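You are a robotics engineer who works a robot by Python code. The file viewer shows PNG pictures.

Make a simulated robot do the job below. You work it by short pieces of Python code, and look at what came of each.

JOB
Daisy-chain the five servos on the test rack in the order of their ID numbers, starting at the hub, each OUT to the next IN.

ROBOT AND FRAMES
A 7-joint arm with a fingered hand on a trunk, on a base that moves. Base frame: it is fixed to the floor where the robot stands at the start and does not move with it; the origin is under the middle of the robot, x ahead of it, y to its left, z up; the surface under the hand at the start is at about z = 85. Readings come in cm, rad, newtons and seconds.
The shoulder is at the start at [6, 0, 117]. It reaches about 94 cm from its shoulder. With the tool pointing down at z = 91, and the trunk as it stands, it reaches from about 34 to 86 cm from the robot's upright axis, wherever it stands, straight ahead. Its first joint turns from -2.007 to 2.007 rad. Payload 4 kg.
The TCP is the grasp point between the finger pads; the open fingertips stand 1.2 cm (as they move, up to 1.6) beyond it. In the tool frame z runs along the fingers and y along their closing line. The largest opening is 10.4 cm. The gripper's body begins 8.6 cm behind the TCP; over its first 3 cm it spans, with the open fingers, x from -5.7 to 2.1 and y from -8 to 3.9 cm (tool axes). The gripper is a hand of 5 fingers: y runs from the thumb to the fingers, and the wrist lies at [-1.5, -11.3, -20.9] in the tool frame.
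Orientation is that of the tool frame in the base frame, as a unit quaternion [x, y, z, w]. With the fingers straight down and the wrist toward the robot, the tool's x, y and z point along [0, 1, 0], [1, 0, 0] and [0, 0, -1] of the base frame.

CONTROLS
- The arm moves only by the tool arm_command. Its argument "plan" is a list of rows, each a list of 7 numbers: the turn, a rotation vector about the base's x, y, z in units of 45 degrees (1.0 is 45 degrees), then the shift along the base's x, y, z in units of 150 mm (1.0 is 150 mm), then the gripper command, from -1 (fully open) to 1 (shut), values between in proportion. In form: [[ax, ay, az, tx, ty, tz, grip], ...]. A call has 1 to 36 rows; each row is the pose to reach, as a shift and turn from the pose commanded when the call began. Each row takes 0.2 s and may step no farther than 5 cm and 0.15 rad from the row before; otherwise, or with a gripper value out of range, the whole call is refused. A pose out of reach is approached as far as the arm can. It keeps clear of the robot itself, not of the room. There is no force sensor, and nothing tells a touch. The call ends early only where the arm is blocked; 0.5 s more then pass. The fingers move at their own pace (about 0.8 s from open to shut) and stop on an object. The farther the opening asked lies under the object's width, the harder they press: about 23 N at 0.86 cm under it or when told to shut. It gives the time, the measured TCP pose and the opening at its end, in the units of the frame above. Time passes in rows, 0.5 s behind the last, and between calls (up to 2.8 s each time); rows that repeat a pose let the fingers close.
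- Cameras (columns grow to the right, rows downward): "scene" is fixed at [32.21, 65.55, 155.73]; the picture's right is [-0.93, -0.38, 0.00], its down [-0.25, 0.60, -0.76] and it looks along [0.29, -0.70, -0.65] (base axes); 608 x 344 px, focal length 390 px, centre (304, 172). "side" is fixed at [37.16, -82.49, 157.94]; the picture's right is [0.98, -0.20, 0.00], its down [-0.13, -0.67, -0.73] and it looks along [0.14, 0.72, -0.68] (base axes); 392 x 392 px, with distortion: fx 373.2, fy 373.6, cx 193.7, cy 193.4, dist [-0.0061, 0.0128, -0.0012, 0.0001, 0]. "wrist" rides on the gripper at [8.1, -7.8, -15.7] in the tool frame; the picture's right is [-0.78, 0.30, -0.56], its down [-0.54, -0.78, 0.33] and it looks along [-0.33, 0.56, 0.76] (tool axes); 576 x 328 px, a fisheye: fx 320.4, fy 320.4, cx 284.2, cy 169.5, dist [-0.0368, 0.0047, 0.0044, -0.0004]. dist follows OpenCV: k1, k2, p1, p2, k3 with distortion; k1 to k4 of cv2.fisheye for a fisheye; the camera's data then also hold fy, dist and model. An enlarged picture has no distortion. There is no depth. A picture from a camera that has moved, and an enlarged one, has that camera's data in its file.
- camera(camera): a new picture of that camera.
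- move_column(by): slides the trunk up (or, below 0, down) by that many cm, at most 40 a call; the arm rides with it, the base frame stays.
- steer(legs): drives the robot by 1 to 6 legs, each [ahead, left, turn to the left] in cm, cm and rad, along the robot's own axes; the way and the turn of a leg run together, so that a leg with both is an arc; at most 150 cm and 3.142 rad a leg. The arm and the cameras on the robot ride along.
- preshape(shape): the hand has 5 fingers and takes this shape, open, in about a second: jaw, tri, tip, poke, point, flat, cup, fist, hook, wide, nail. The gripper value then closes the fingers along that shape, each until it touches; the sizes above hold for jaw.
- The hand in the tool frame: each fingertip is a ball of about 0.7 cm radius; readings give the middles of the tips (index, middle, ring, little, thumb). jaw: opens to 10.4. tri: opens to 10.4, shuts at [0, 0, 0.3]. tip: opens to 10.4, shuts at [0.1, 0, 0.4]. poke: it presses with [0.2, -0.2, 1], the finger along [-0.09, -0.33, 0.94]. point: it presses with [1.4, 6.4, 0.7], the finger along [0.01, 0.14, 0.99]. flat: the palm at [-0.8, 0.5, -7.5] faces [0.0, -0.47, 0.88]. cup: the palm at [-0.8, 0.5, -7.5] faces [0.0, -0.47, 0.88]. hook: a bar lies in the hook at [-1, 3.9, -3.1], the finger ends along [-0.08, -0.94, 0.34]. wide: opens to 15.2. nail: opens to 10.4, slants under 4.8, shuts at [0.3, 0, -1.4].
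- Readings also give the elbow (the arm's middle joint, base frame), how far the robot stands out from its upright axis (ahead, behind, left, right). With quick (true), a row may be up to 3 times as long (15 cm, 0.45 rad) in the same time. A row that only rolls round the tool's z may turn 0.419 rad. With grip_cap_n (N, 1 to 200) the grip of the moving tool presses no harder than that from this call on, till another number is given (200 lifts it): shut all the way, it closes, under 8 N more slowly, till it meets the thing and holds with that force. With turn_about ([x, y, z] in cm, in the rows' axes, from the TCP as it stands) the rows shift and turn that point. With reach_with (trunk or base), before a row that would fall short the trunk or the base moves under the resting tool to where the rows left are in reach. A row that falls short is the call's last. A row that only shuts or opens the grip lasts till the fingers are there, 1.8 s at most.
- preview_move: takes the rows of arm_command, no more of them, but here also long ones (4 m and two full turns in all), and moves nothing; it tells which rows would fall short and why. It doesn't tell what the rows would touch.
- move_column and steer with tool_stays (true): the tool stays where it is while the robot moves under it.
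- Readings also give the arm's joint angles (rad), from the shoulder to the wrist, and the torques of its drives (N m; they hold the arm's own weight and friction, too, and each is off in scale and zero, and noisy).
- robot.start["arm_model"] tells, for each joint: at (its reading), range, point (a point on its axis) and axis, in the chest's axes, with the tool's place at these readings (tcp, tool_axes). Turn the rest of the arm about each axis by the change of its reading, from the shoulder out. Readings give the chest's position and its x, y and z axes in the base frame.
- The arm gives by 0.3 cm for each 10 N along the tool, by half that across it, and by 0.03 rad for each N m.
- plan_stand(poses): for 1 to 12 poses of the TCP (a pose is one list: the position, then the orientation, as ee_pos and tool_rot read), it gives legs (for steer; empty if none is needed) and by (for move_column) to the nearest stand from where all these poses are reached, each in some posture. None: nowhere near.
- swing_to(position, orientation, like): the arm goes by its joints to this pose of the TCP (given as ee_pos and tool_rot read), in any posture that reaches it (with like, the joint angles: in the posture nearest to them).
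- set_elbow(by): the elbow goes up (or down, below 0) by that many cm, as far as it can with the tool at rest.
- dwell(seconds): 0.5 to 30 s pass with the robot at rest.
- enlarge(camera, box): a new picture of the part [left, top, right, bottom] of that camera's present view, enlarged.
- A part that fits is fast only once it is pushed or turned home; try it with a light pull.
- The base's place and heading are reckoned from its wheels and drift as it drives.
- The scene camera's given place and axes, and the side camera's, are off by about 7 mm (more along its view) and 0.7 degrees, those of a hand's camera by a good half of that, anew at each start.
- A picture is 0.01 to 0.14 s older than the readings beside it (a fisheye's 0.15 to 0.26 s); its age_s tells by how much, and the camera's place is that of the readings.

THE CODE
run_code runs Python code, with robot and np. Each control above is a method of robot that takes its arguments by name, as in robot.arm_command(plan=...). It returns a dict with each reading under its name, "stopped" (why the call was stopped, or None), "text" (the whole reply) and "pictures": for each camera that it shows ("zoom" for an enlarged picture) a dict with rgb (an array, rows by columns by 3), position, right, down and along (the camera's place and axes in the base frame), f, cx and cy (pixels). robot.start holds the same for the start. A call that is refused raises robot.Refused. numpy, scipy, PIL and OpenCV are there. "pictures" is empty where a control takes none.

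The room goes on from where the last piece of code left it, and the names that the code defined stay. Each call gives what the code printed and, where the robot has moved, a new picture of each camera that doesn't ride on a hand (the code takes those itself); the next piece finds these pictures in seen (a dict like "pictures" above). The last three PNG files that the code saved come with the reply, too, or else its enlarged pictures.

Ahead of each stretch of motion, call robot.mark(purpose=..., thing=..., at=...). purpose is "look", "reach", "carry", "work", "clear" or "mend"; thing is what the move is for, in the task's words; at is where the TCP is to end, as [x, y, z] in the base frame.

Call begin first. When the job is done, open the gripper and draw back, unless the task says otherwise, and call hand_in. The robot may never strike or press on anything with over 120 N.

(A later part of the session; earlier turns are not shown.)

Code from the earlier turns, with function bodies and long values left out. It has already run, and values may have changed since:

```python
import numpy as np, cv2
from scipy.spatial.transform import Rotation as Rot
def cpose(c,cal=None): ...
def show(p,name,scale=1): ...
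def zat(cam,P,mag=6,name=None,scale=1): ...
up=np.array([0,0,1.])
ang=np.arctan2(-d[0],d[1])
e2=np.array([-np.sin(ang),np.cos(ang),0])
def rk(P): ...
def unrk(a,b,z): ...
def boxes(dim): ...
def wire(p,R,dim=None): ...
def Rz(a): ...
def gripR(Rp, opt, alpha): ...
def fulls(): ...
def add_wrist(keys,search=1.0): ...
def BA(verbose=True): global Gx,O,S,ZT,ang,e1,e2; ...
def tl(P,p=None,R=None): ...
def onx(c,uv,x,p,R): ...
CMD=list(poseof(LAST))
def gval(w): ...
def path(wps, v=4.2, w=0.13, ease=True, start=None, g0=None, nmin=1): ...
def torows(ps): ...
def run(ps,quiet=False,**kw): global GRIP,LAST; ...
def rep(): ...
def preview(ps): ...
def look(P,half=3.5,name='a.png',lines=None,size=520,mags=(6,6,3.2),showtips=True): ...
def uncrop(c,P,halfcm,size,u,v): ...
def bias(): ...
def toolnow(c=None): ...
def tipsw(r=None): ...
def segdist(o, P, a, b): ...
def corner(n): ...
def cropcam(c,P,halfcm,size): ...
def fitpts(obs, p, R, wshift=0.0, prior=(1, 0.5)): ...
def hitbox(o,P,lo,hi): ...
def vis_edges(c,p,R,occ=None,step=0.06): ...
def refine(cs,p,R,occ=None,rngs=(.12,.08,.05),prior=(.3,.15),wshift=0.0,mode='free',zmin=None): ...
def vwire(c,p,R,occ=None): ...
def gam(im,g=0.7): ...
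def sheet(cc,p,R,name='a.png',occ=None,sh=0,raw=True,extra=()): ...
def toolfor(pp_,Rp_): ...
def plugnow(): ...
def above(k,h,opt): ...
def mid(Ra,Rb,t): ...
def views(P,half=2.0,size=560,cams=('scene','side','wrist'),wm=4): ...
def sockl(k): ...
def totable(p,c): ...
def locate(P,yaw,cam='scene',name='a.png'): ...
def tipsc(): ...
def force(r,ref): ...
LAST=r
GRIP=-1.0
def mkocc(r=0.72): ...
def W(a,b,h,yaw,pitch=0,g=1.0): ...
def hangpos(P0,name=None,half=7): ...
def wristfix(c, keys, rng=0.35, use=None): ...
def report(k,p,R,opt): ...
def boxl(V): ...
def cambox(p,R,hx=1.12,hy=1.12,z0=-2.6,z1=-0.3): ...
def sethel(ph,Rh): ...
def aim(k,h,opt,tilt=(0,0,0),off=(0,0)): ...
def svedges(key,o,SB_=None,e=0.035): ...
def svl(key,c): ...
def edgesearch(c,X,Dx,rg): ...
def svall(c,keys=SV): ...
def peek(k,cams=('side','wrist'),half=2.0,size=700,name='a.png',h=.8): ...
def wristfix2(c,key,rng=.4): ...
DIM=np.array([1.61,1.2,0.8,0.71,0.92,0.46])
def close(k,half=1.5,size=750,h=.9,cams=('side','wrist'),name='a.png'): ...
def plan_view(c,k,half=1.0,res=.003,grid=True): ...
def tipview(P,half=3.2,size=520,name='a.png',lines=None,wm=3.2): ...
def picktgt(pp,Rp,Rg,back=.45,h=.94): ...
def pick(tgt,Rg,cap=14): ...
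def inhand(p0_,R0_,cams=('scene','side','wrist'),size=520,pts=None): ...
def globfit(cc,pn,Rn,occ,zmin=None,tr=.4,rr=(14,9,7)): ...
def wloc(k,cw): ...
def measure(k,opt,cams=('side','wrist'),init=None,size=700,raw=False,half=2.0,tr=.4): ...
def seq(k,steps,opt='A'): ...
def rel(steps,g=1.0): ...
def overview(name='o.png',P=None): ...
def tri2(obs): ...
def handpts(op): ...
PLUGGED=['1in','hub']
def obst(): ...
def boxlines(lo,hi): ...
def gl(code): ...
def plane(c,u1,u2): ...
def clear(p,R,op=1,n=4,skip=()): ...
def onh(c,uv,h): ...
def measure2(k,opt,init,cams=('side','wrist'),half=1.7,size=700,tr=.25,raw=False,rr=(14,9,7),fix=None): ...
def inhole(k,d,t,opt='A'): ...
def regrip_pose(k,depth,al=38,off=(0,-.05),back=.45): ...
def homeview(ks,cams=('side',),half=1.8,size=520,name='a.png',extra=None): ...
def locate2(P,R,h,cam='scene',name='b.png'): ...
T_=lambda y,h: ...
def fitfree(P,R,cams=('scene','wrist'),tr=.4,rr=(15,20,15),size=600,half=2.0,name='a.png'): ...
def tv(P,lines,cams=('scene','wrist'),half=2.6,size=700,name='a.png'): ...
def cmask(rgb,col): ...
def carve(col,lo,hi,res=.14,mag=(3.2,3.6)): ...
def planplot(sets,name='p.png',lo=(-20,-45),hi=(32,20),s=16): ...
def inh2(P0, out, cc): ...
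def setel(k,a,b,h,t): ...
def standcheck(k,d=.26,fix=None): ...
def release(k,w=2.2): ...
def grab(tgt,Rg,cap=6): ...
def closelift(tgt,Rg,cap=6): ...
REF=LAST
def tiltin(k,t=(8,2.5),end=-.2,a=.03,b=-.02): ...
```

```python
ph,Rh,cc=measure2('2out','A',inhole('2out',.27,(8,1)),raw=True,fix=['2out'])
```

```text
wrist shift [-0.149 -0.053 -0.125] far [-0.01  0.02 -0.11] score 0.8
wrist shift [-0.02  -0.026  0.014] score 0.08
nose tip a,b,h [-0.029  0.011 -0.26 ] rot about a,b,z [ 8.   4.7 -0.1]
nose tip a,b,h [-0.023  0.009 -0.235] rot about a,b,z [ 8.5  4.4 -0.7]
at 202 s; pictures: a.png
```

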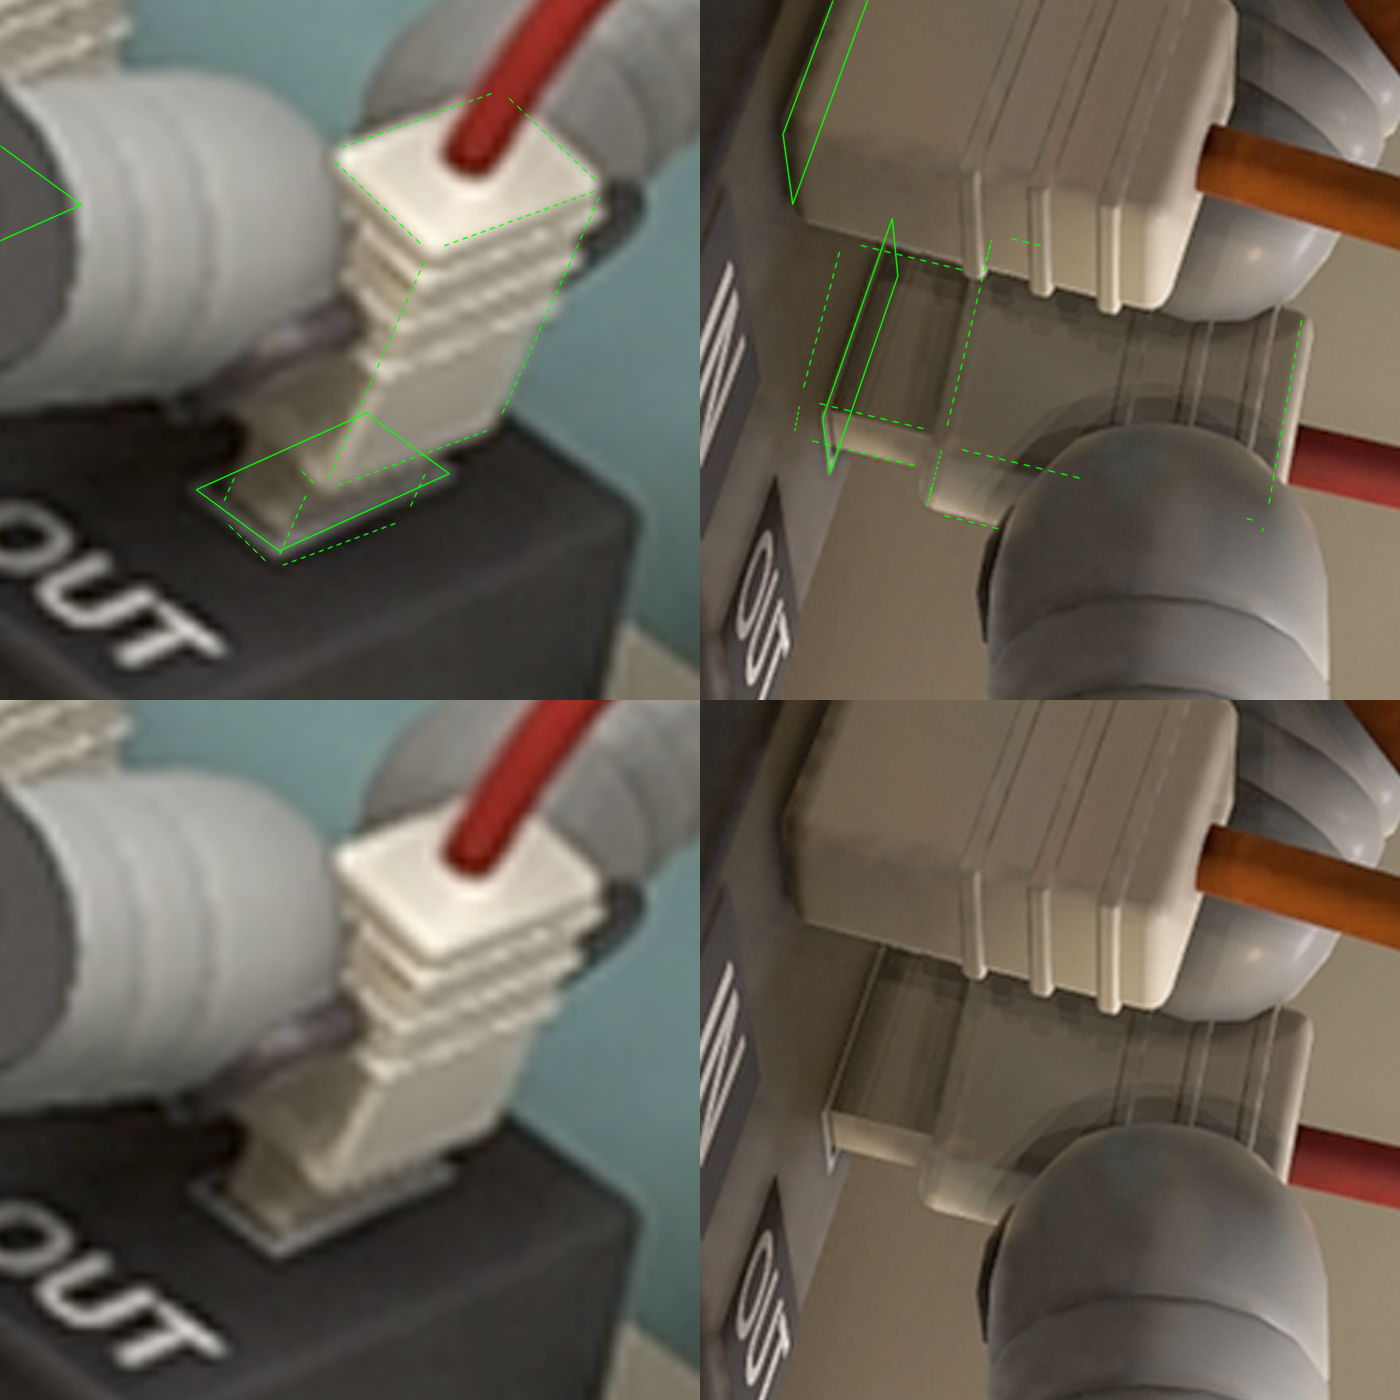

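```python
def regrip(k,d,al=37,off=(0.03,-.2),pre=[(-.06,.16,0),(.1,.2,.38)]):
    global REF
    g2=gval(2.1); ps=rel(pre); ps.append((*ps[-1][:2],g2))
    pt,Rt=regrip_pose(k,d,al=al,off=off,back=.4)
    ps+=[((ps[-1][0]+pt)/2+up*.1,mid(ps[-1][1],Rt,.5),g2),(pt,Rt,g2)]
    print(np.degrees(Rot.from_matrix(Rt@CMD[1].T).magnitude()),clear(pt-up*.6,Rt,0,3),clear(pt,Rt,1,3))
    run(ps); REF=LAST
regrip('2out',.25)
```

```text
2.045300390614003 [(0.14, 'ID2', 'index'), (0.72, 'ID2h', 'thumb'), (1.2, 'ID2f', 'index')] [(0.92, 'ID2', 'thumb'), (1.28, 'ID2h', 'thumb'), (1.83, 'p2in', 'thumb')]
t 203.8 tcp [  9.14  -24.977  89.59 ] err [ 0.11   0.094 -0.013] rot [ 0.12  0.04 -0.03] w 2.27 tips [0.24, 1.82, -1.37] [0.31, -1.85, -1.54] 
 q [0.194, 1.03, 0.157, 1.676, 0.955, -0.862, -1.644] tau [0.18, -24.85, 0.72, -2.75, -0.49, -0.55, 0.04] elbow [-18. -12. 135.]
["joints allow a turn about the tool's z of: [5.411, -0.524]"]
at 204 s; pictures: scene, side
```

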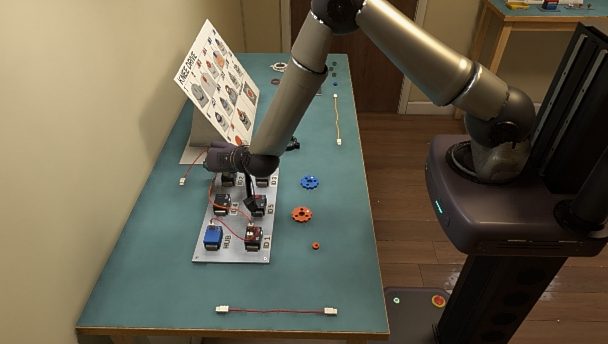

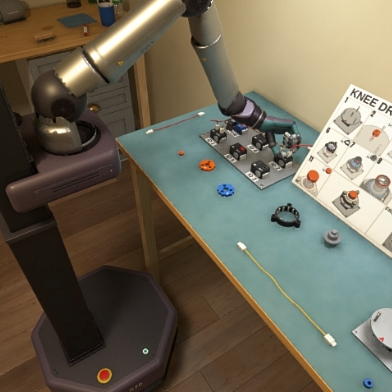

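```python
ph,Rh=standcheck('2out')
```

```text
wrist shift [-0.22  -0.129  0.04 ] far [-0.02  0.01 -0.09] score 0.81
wrist shift [-0.005 -0.001 -0.014] score 0.12
nose tip a,b,h [-0.041 -0.003 -0.264] rot about a,b,z [ 3.4  4.6 -0.1]
nose tip a,b,h [-0.035 -0.    -0.241] rot about a,b,z [ 3.7  4.7 -0.1]
tips in plug frame [[-0.48, -1.73, -0.11], [-0.21, 1.93, 0.06]]
at 204 s; pictures: a.png
```

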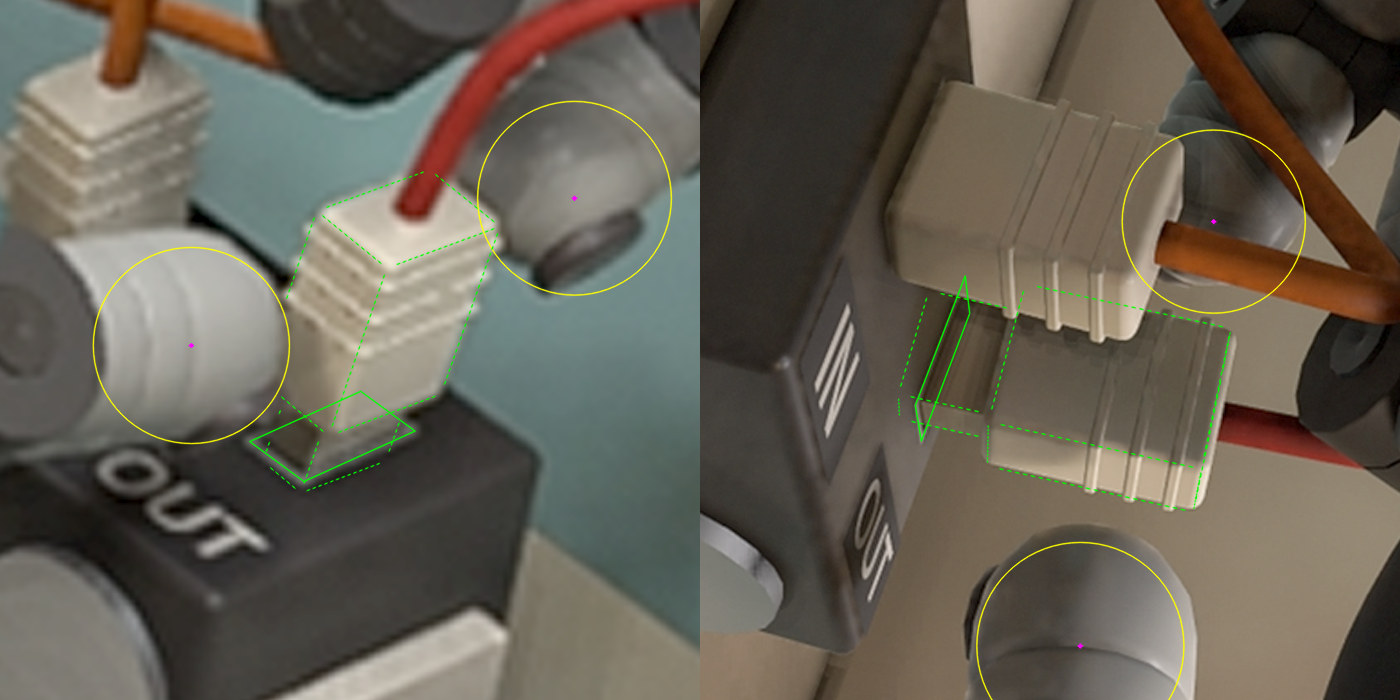

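```python
def pushhome(pre=(0,-.06,0),da=-.28,db=.2,dz=1.55):
    a,b,h=pre
    ps=(rel([pre],g=GRIP) if np.abs(pre).max()>.04 else [])+rel([pre]+[(a+da*fa,b+db*fb,h-dz*fz) for fa,fb,fz in ((.22,.45,.15),(.47,.78,.38),(.68,.93,.6),(.86,1,.81),(1,1,1))])
    run(ps,grip_cap_n=200); print(force(LAST,REF))
pushhome(pre=(0,-.07,0),da=-.3,db=.2,dz=1.6)
```

```text
t 206.4 tcp [  8.953 -25.097  88.87 ] err [ 0.223 -0.157  0.867] rot [ 0.24 -0.61 -0.24] w 0.7 tips [0.31, 1.05, -1.31] [0.12, -1.07, -1.65] 
 q [0.202, 1.061, 0.168, 1.663, 0.93, -0.883, -1.623] tau [-1.04, -10.99, 2.82, 1.32, 1.38, 1.65, 0.29] elbow [-17. -12. 134.]
["joints allow a turn about the tool's z of: [5.411, -0.524]"]
[-5.   0.6 24.6]
at 206 s; pictures: scene, side
```

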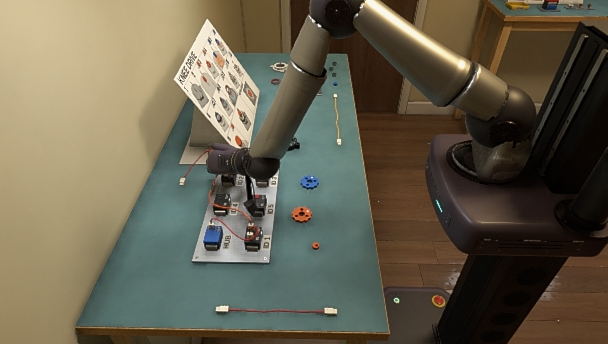

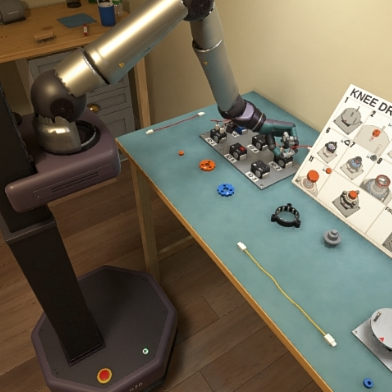

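```python
homeview(['2out'],cams=('side','wrist'),size=600)
P=unrk(20,-19,ZT+.6); cc=views(P,3.5,650,cams=('scene','side')); show(np.hstack([gam(c['rgb']) for c in cc]),'b.png')
```

```text
at 206 s; pictures: a.png, b.png
```

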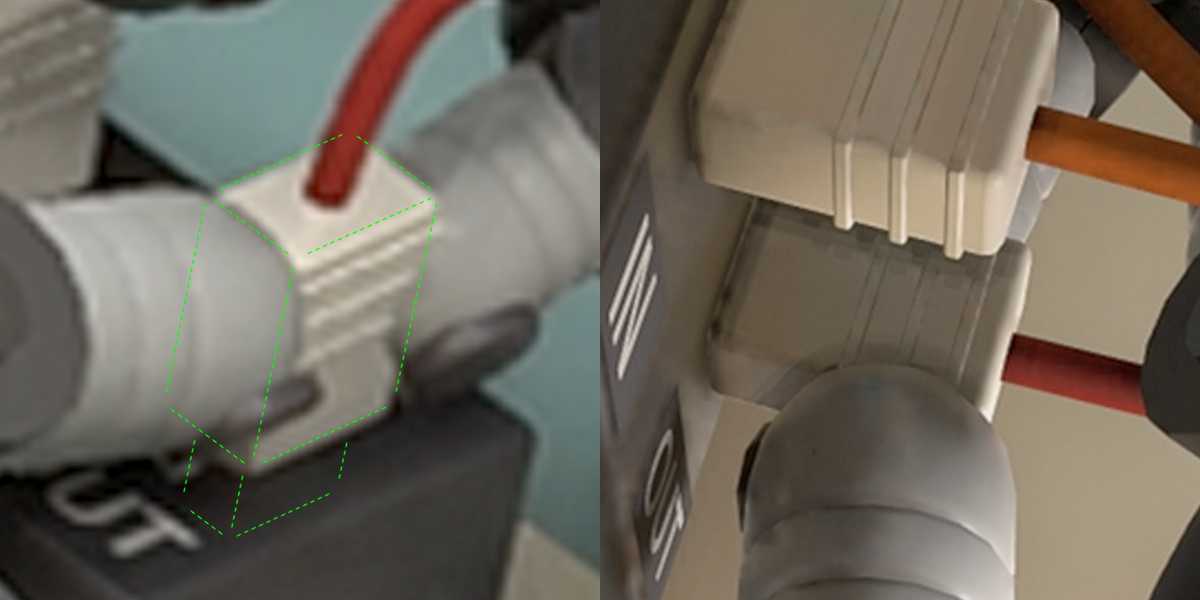

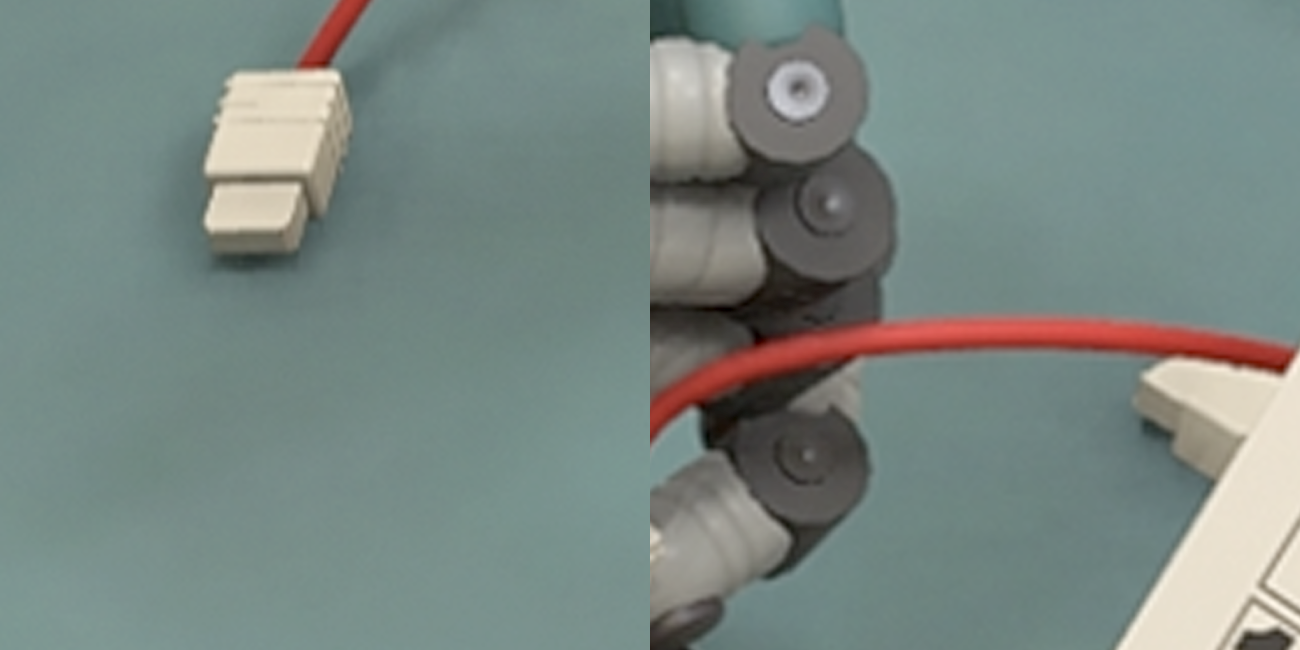

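```python
run(rel([(.1,-.04,.55),(.22,-.08,1.05),(.25,-.08,1.3)])); print(force(LAST,REF)); PLUGGED.append('2out')
Pa=onh(cc[0],(280,140),.5); Pb=onh(cc[0],(255,222),.4); d=Pb-Pa; Rf=Rz(np.arctan2(d[1],d[0]))
```

```text
t 207.2 tcp [  9.043 -24.95   89.22 ] err [ 0.063  0.071 -0.083] rot [ 0.18  0.12 -0.06] w 0.61 tips [0.37, 0.89, -1.35] [0.31, -1.12, -1.57] 
 q [0.202, 1.044, 0.166, 1.672, 0.942, -0.869, -1.639] tau [-1.18, -26.73, 1.04, -2.51, -0.45, -0.97, 0.04] elbow [-18. -12. 135.]
["joints allow a turn about the tool's z of: [5.411, -0.524]"]
[ 3.2 -2.9 -5. ]
at 207 s; pictures: scene, side
```

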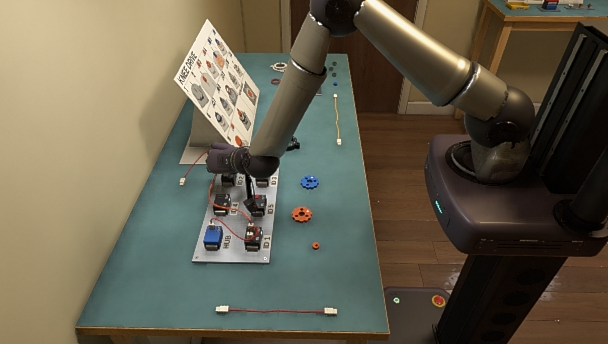

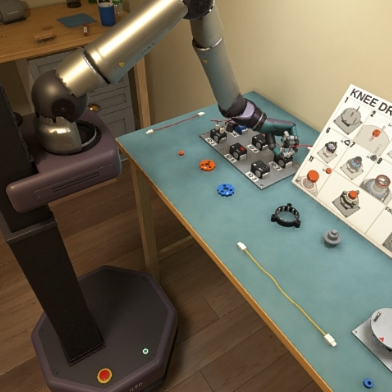

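```python
homeview(['2out'],size=500,name='h.png')
def lying(P,Rf,cam='scene',tr=.5,rr=(12,14,14),pitch=6,name='a.png'):
    # pose of a plug that rests on the table, perhaps pitched by its cord
    fulls(); c=cropcam(zat(cam,P,6),P,2,600); R=Rf@Rot.from_rotvec([0,np.radians(pitch),0]).as_matrix(); occ=mkocc(.78); o=cpose(c)[0]; p=P
    for t_,r_ in ((tr,rr),(.15,(6,6,5))):
        p,R,fv=globfit([c],p,R,occ,None,t_,r_)
        for _ in range(2):
            low=min((V@R.T)[:,2].min() for V in boxes(DIM)); p=o+(p-o)*(ZT-low-o[2])/(p[2]-o[2])
            if _==0: p,R,i=refine([c],p,R,occ,rngs=(.06,.04),prior=(.05,.15))
    yaw=np.arctan2(R[1,0],R[0,0]); print('plug',rk(p),'yaw',np.degrees(yaw-ang).round(1),'pitch',np.degrees(np.arcsin(-R[2,0])).round(1),'roll',np.degrees(np.arcsin(R[2,1])).round(1),round(fv,2))
    sheet([c],p,R,name,occ=occ,raw=False); return p,R,Rz(yaw)
pp,Rp,Rf=lying(Pa,Rf)
for th in (10,15,20,25,30):
    for dy in (0,-8,-15):
        Rg=gripR(Rz(np.radians(dy))@Rf,'A',th); g,tgt=picktgt(pp,Rf,Rg,.5,.88); print(th,dy,clear(tgt,Rg,1,2,skip=('table',)))
```

```text
plug [ 21.325 -22.043  85.428] yaw 91.9 pitch 3.1 roll -1.2 -0.48
10 0 [(-1.64, 'poster', 'wrist'), (4.09, 'plate', 'thumb')]
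10 -8 [(-0.49, 'poster', 'wrist'), (4.08, 'plate', 'thumb')]
10 -15 [(0.51, 'poster', 'wrist'), (4.14, 'plate', 'thumb')]
15 0 [(-2.9, 'poster', 'wrist'), (4.09, 'plate', 'thumb')]
15 -8 [(-1.71, 'poster', 'wrist'), (4.06, 'plate', 'thumb')]
15 -15 [(-0.63, 'poster', 'wrist'), (4.1, 'plate', 'thumb')]
20 0 [(-3.9, 'poster', 'wrist'), (4.08, 'plate', 'thumb')]
20 -8 [(-2.9, 'poster', 'wrist'), (4.04, 'plate', 'thumb')]
20 -15 [(-1.72, 'poster', 'wrist'), (4.07, 'plate', 'thumb')]
25 0 [(-3.82, 'poster', 'wrist'), (4.07, 'plate', 'thumb')]
25 -8 [(-3.86, 'poster', 'wrist'), (4.02, 'plate', 'thumb')]
25 -15 [(-2.77, 'poster', 'wrist'), (4.01, 'plate', 'thumb')]
30 0 [(-4.14, 'poster', 'wrist'), (4.06, 'plate', 'thumb')]
30 -8 [(-4.04, 'poster', 'wrist'), (3.98, 'plate', 'thumb')]
30 -15 [(-3.76, 'poster', 'wrist'), (3.94, 'plate', 'thumb')]
at 207 s; pictures: h.png, a.png
```

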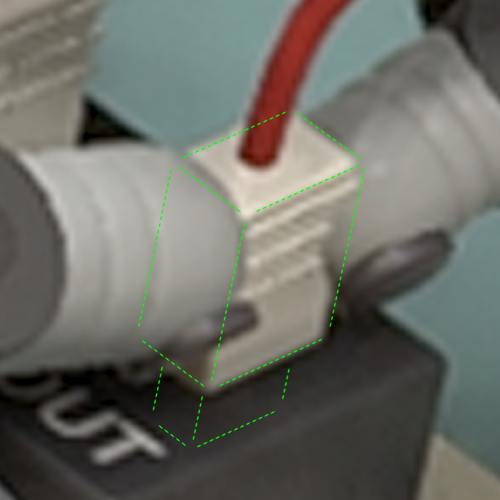

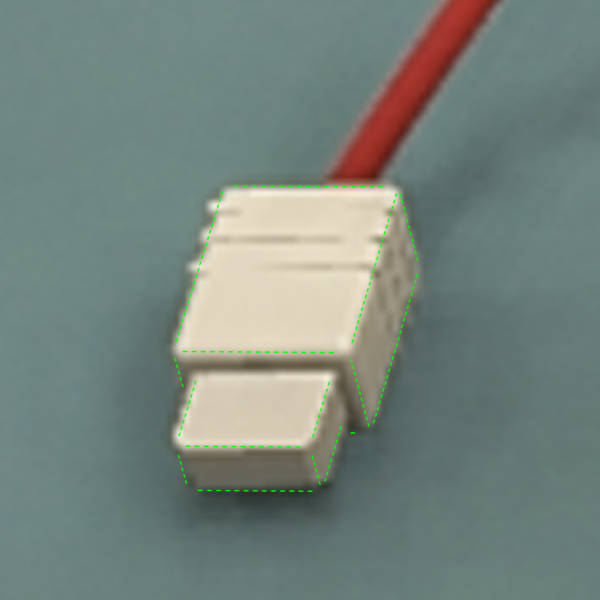

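```python
Rg=gripR(Rz(np.radians(-4))@Rf,'A',2); g,tgt=picktgt(pp,Rf,Rg,.5,.88); print(clear(tgt,Rg,1,3))
for a_,b_,yw in ((21,-17,55),(21,-16,55),(21,-16,50),(20.5,-15,55),(21.5,-17,45)):
    Rq=Rz(ang+np.radians(yw)); R2=gripR(Rq,'A',34); print(a_,b_,yw,clear(picktgt(unrk(a_,b_,ZT),Rq,R2,.5,.88)[1],R2,0,3))
p0_,R0_=CMD[0].copy(),CMD[1].copy(); g2=gval(2.2)
ps=path([(p0_+1.6*e2+4*up,mid(R0_,Rg,.1),g2),(unrk(15,-19.5,ZT+11),mid(R0_,Rg,.55),g2),(unrk(20.5,-20.5,ZT+6.5),mid(R0_,Rg,.92),g2),(tgt+up*2.5,Rg,g2),(tgt+up*1.1,Rg,g2)],v=3.5,w=.135,start=(p0_+.4*e2+.8*up,R0_),g0=g2)
for p_,R_,_ in ps: print(rk(p_).round(1),clear(p_,R_,1,2))
preview(ps)
```

```text
[(-0.1, 'table', 'nails'), (0.97, 'poster', 'wrist'), (4.09, 'plate', 'thumb')]
21 -17 55 [(0.06, 'table', 'nails'), (1.37, 'p2in', 'wrist'), (1.54, 'p2out', 'palm2')]
21 -16 55 [(0.06, 'table', 'nails'), (1.39, 'p2in', 'wrist'), (1.81, 'p2out', 'palm2')]
21 -16 50 [(0.06, 'table', 'nails'), (1.11, 'p2in', 'palm2'), (1.82, 'p2out', 'palm2')]
20.5 -15 55 [(0.06, 'table', 'nails'), (1.08, 'p2in', 'palm2'), (1.87, 'ID2', 'palm2')]
21.5 -17 45 [(0.06, 'table', 'nails'), (1.2, 'p2in', 'palm2'), (1.78, 'p2out', 'palm2')]
[  8.9 -24.   92.1] [(1.97, 'p2out', 'nails'), (2.27, 'p2in', 'index')]
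[  9.5 -22.6  94.1] [(4.0, 'p2in', 'nails'), (4.2, 'p2out', 'nails')]
[ 11.4 -21.   95.2] [(5.14, 'p2in', 'nails'), (5.84, 'p2out', 'nails')]
[ 13.7 -19.8  95.8] [(6.39, 'p2in', 'nails'), (6.96, 'poster', 'little')]
[ 15.7 -19.5  95.9] [(6.69, 'poster', 'little'), (6.97, 'p2in', 'thumb')]
[ 17.9 -19.8  94.5] [(5.81, 'poster', 'palm2'), (6.62, 'p2in', 'thumb')]
[ 20.  -20.3  92.2] [(4.24, 'poster', 'palm2'), (6.32, 'wall', 'index')]
[ 21.1 -21.6  89.6] [(2.66, 'poster', 'wrist'), (5.02, 'table', 'nails')]
[ 21.3 -22.7  87.1] [(1.01, 'poster', 'wrist'), (2.55, 'table', 'nails')]
[ 21.3 -22.7  85.5] [(0.97, 'poster', 'wrist'), (1.0, 'table', 'nails')]
every row is in reach
fingertips at the last pose, as now bent (base frame): [[93.6, 5.1, 87.0], [93.0, 3.5, 91.4], [93.3, 1.9, 92.0], [93.5, 0.8, 92.5], [91.7, 4.5, 87.2]]
at 207 s; pictures: scene, side
```

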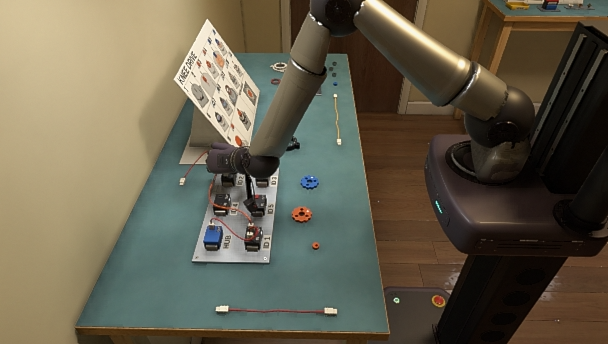

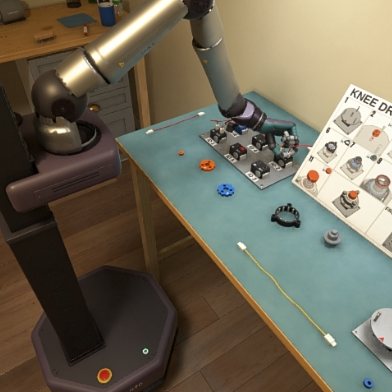

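```python
p0_,R0_,g2=release('2out')
robot.mark(purpose='reach',thing='loose plug of the red cable in ID2 OUT',at=[float(x) for x in tgt])
run(ps); REF=LAST
```

```text
t 210.8 tcp [ 21.346 -22.857  85.78 ] err [ 0.012 -0.114  0.251] rot [-0.02 -0.02  0.07] w 2.26 tips [0.24, 1.81, -1.46] [0.21, -1.94, -1.42] 
 q [0.682, 1.382, 0.813, 1.031, 2.054, -0.422, -2.889] tau [-0.81, -28.64, 6.68, -3.2, -0.24, 0.71, 0.06] elbow [-21. -28. 123.]
["joints allow a turn about the tool's z of: [1.571, 0.0]"]
at 211 s; pictures: scene, side
```

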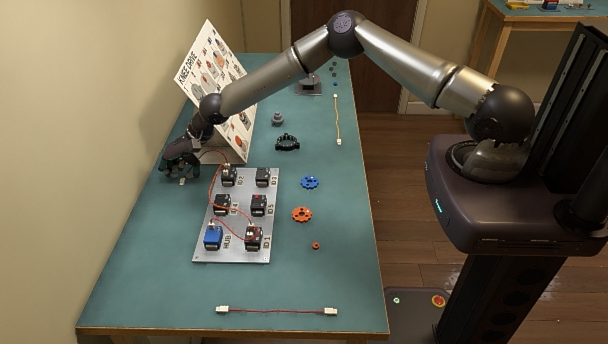

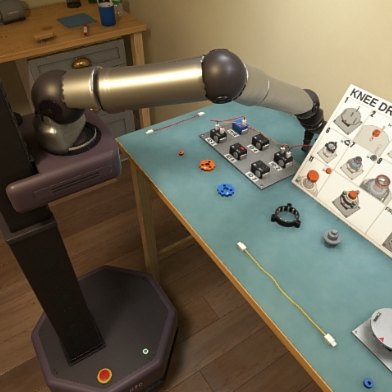

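```python
overview(P=unrk(14,-20,ZT+8))
cc=tv(pp+up*.5,wire(pp,Rp),size=650,half=3)
```

```text
at 211 s; pictures: o.png, a.png
```

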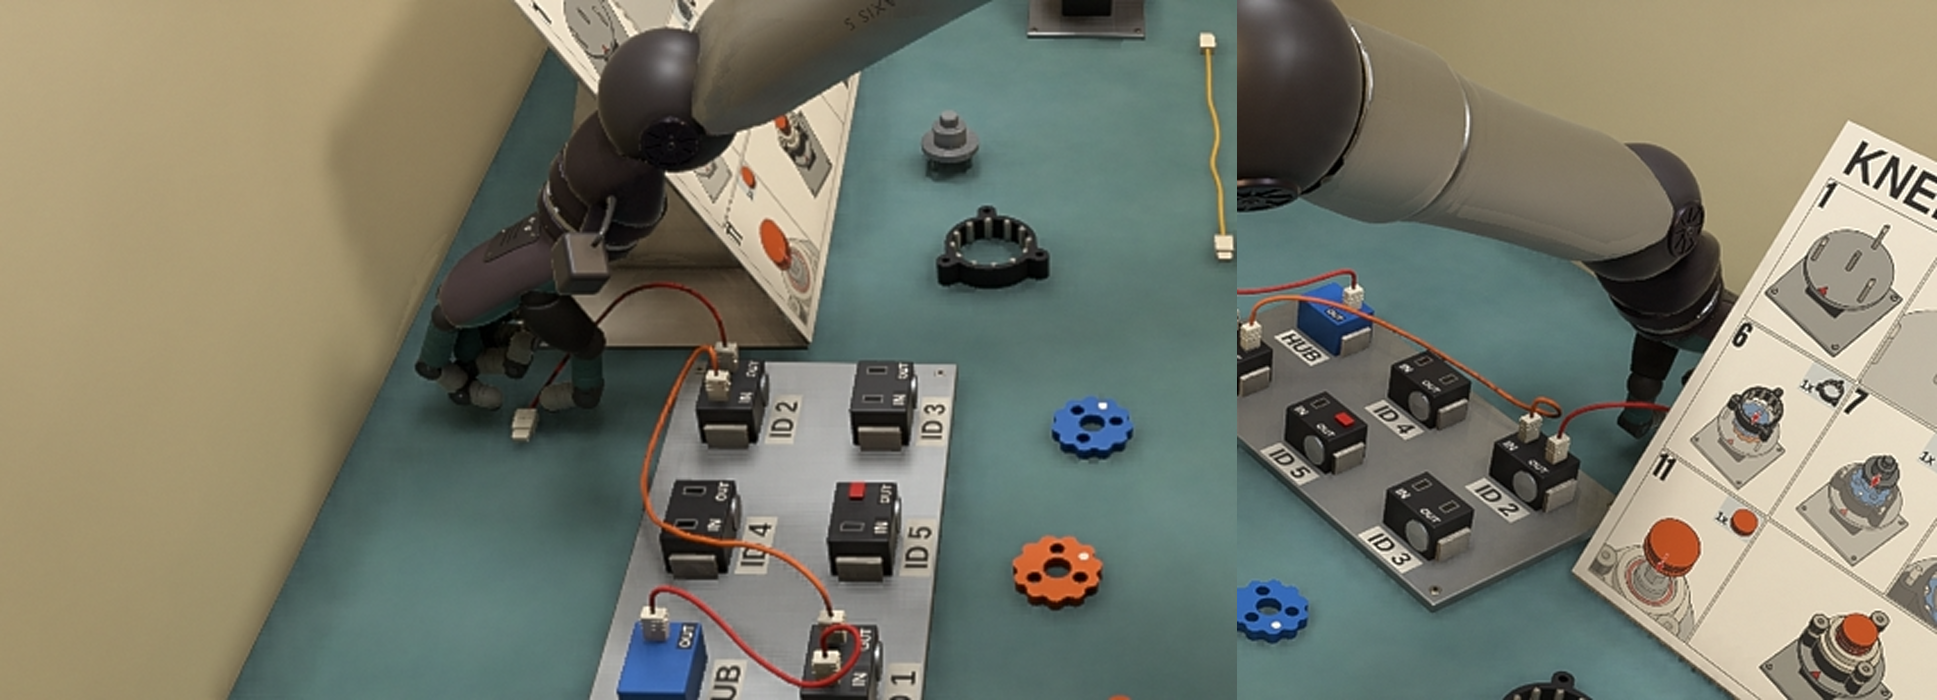

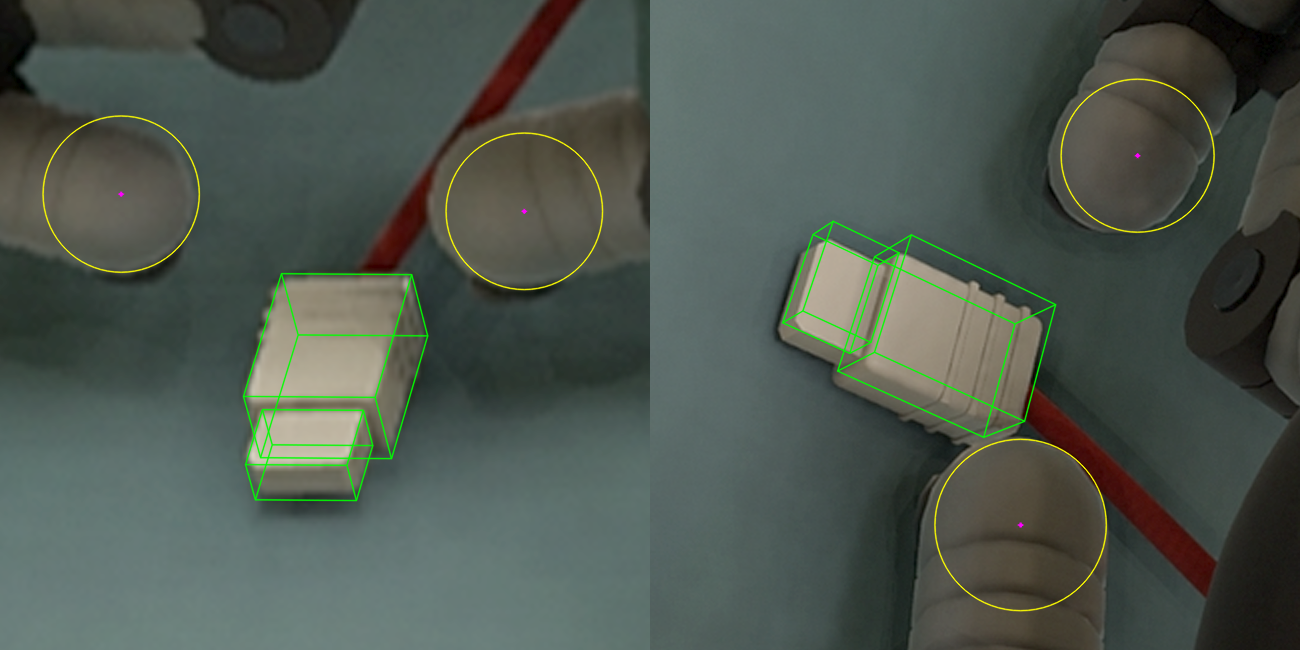

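```python
g,tgt=picktgt(pp,Rf,Rg,.36,.88); t2=tgt-up*.25
run([(tgt+up*.35,Rg,GRIP),(tgt-up*.05,Rg,GRIP),(t2,Rg,GRIP),(t2,Rg,1.0),(t2+up*.3,Rg,1.0),(t2+up*.9,Rg,1.0),(t2+up*1.5+.3*e2,Rg,1.0)],grip_cap_n=6)
P0=pp+up*1.2+.3*e2-.17*Rg[:,1]
```

```text
t 213.1 tcp [ 21.342 -22.264  85.71 ] err [0.013 0.039 0.031] rot [-0.09 -0.11  0.07] w 0.83 tips [0.37, 1.02, -1.44] [0.41, -1.31, -1.51] 
 q [0.679, 1.377, 0.812, 1.04, 2.04, -0.421, -2.868] tau [-0.36, -28.63, 7.07, -3.37, -0.09, 0.63, 0.0] elbow [-21. -28. 124.]
["joints allow a turn about the tool's z of: [1.571, 0.0]"]
at 213 s; pictures: scene, side
```

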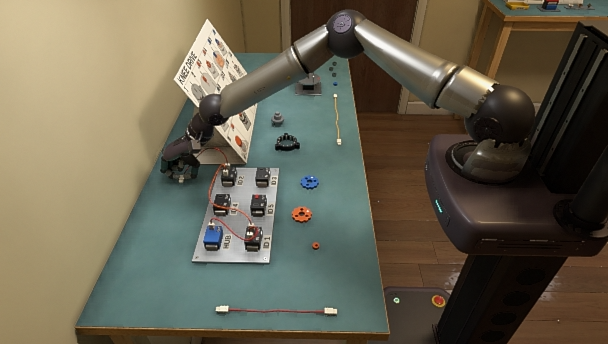

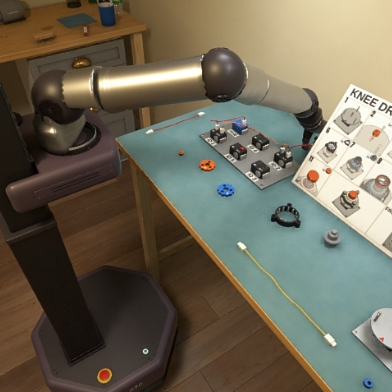

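```python
out,cc=fitfree(P0,Rp,tr=.3,rr=(12,12,9),size=700); ph,Rh=inh2(P0,out,cc)
```

```text
scene [ 21.119 -21.833  86.798] rel rot [ 5.1  3.9 -0.2] -0.48
wrist [ 20.901 -21.669  86.925] rel rot [ 4.9  5.9 -3.4] -0.47
[ 21.203 -22.024  86.628] in tool [ 0.307 -0.137 -0.939] tips in plug [[-0.05, -1.13, 0.57], [0.01, 1.2, 0.51]] alpha 11.1
at 213 s; pictures: a.png
```

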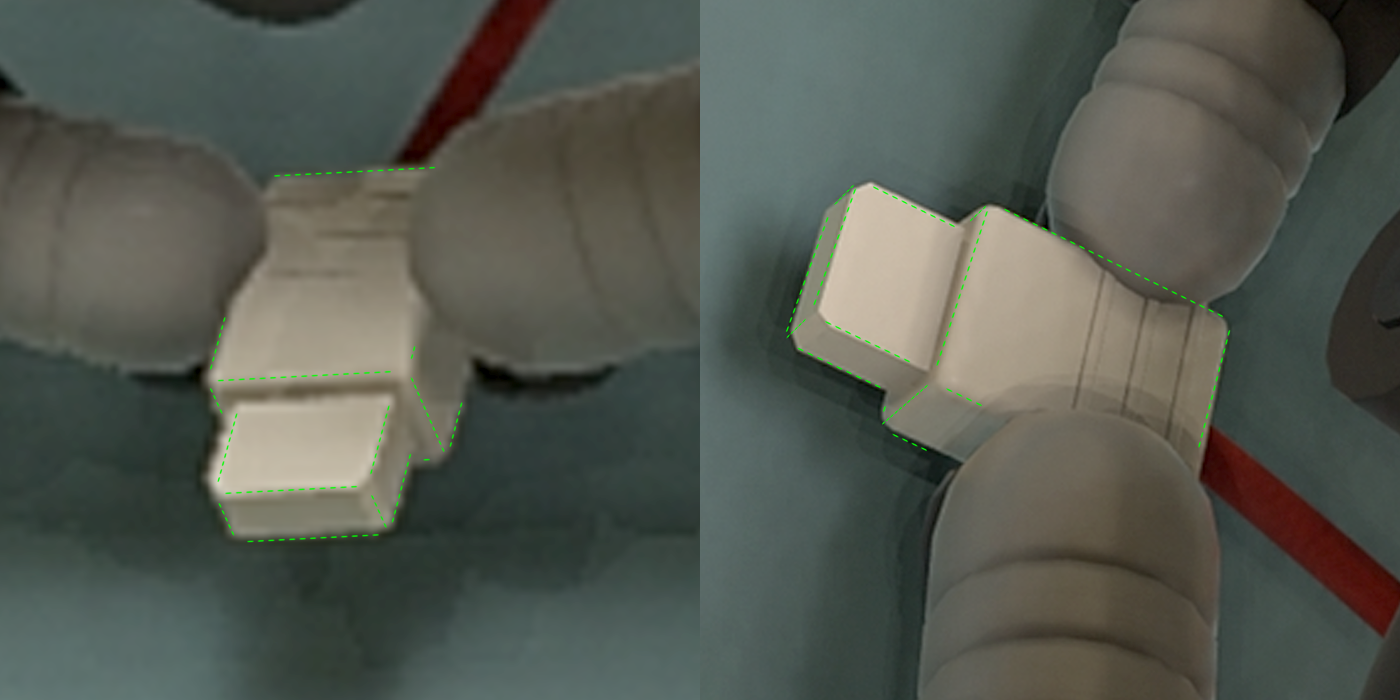

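```python
sethel(unrk(21.15,-21.9,86.75),Rh)
pA,RA=aim('3in',.8,'A',tilt=(13,5,0),off=(-.05,-.1))
ps=path([W(19.5,-20,7,90,16),W(12,-19,13,91,38),W(3,-20.5,12,90,62),(pA+up*2.6-.2*e2,mid(W(0,0,0,90,62)[1],RA,.85),1.0),(pA,RA,1.0)],v=3.0,w=.11)
print(len(ps),min(clear(p_,R_,0)[0] for p_,R_,_ in ps),np.degrees(np.arccos(-RA[2,2])),clear(pA-up,RA,0),rk(cambox(pA,RA)).min(0)); preview(ps)
robot.mark(purpose='carry',thing='red cable plug to ID3 IN',at=[float(x) for x in pA])
run(ps)
```

```text
14 (1.64, 'ID3', 'index') 65.71276804846558 [(0.64, 'ID3', 'index'), (1.64, 'ID3h', 'thumb'), (1.72, 'ID3f', 'index'), (2.26, 'cap', 'palm1')] [-11.345  -6.083  88.972]
every row is in reach
fingertips at the last pose, as now bent (base frame): [[73.5, -1.2, 91.1], [71.2, 0.9, 93.9], [71.0, 0.9, 95.7], [71.0, 0.9, 97.0], [71.4, -2.1, 91.4]]
t 216.4 tcp [  0.323 -22.615  91.1  ] err [-0.019 -0.048  0.237] rot [-0.16 -0.01 -0.01] w 0.67 tips [0.44, 0.97, -1.33] [0.41, -1.31, -1.51] 
 q [-0.002, 0.995, 0.031, 1.969, 0.913, -1.107, -1.527] tau [-0.62, -21.29, -0.92, -1.77, -0.22, -0.81, 0.06] elbow [-18.  -6. 136.]
["joints allow a turn about the tool's z of: [5.236, -0.698]"]
at 216 s; pictures: scene, side
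```

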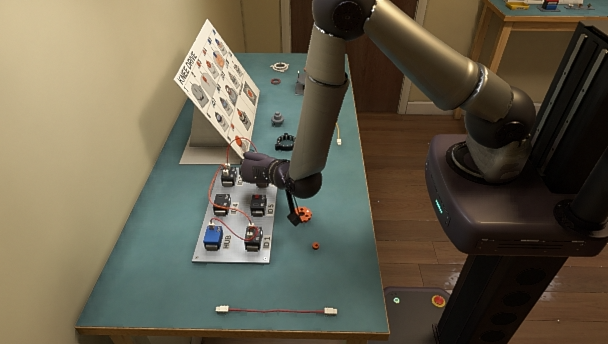

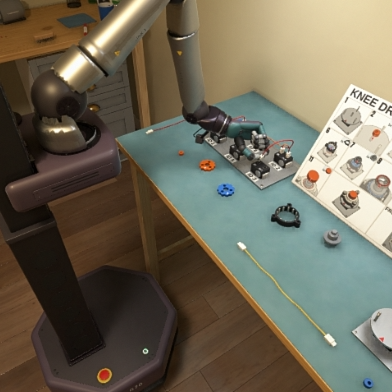

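```python
overview(P=unrk(4,-15,ZT+3))
if LAST['gripper_width']>.15: ph,Rh,cc=measure('3in','A',raw=True)
```

```text
wrist shift [-0.056 -0.013 -0.157] far [ 0.03  0.06 -0.14] score 0.86
wrist shift [0.009 0.001 0.056] score -0.23
nose tip a,b,h [-0.268 -0.091  0.953] rot about a,b,z [17.   7.5 -0.6]
{'n': [107, 117], 'med': 0.004, 'shift': array([0., 0., 0.])} -0.803
nose tip a,b,h [-0.278 -0.087  0.961] rot about a,b,z [17.6  7.8  0.6]
at 216 s; pictures: o.png, a.png
```

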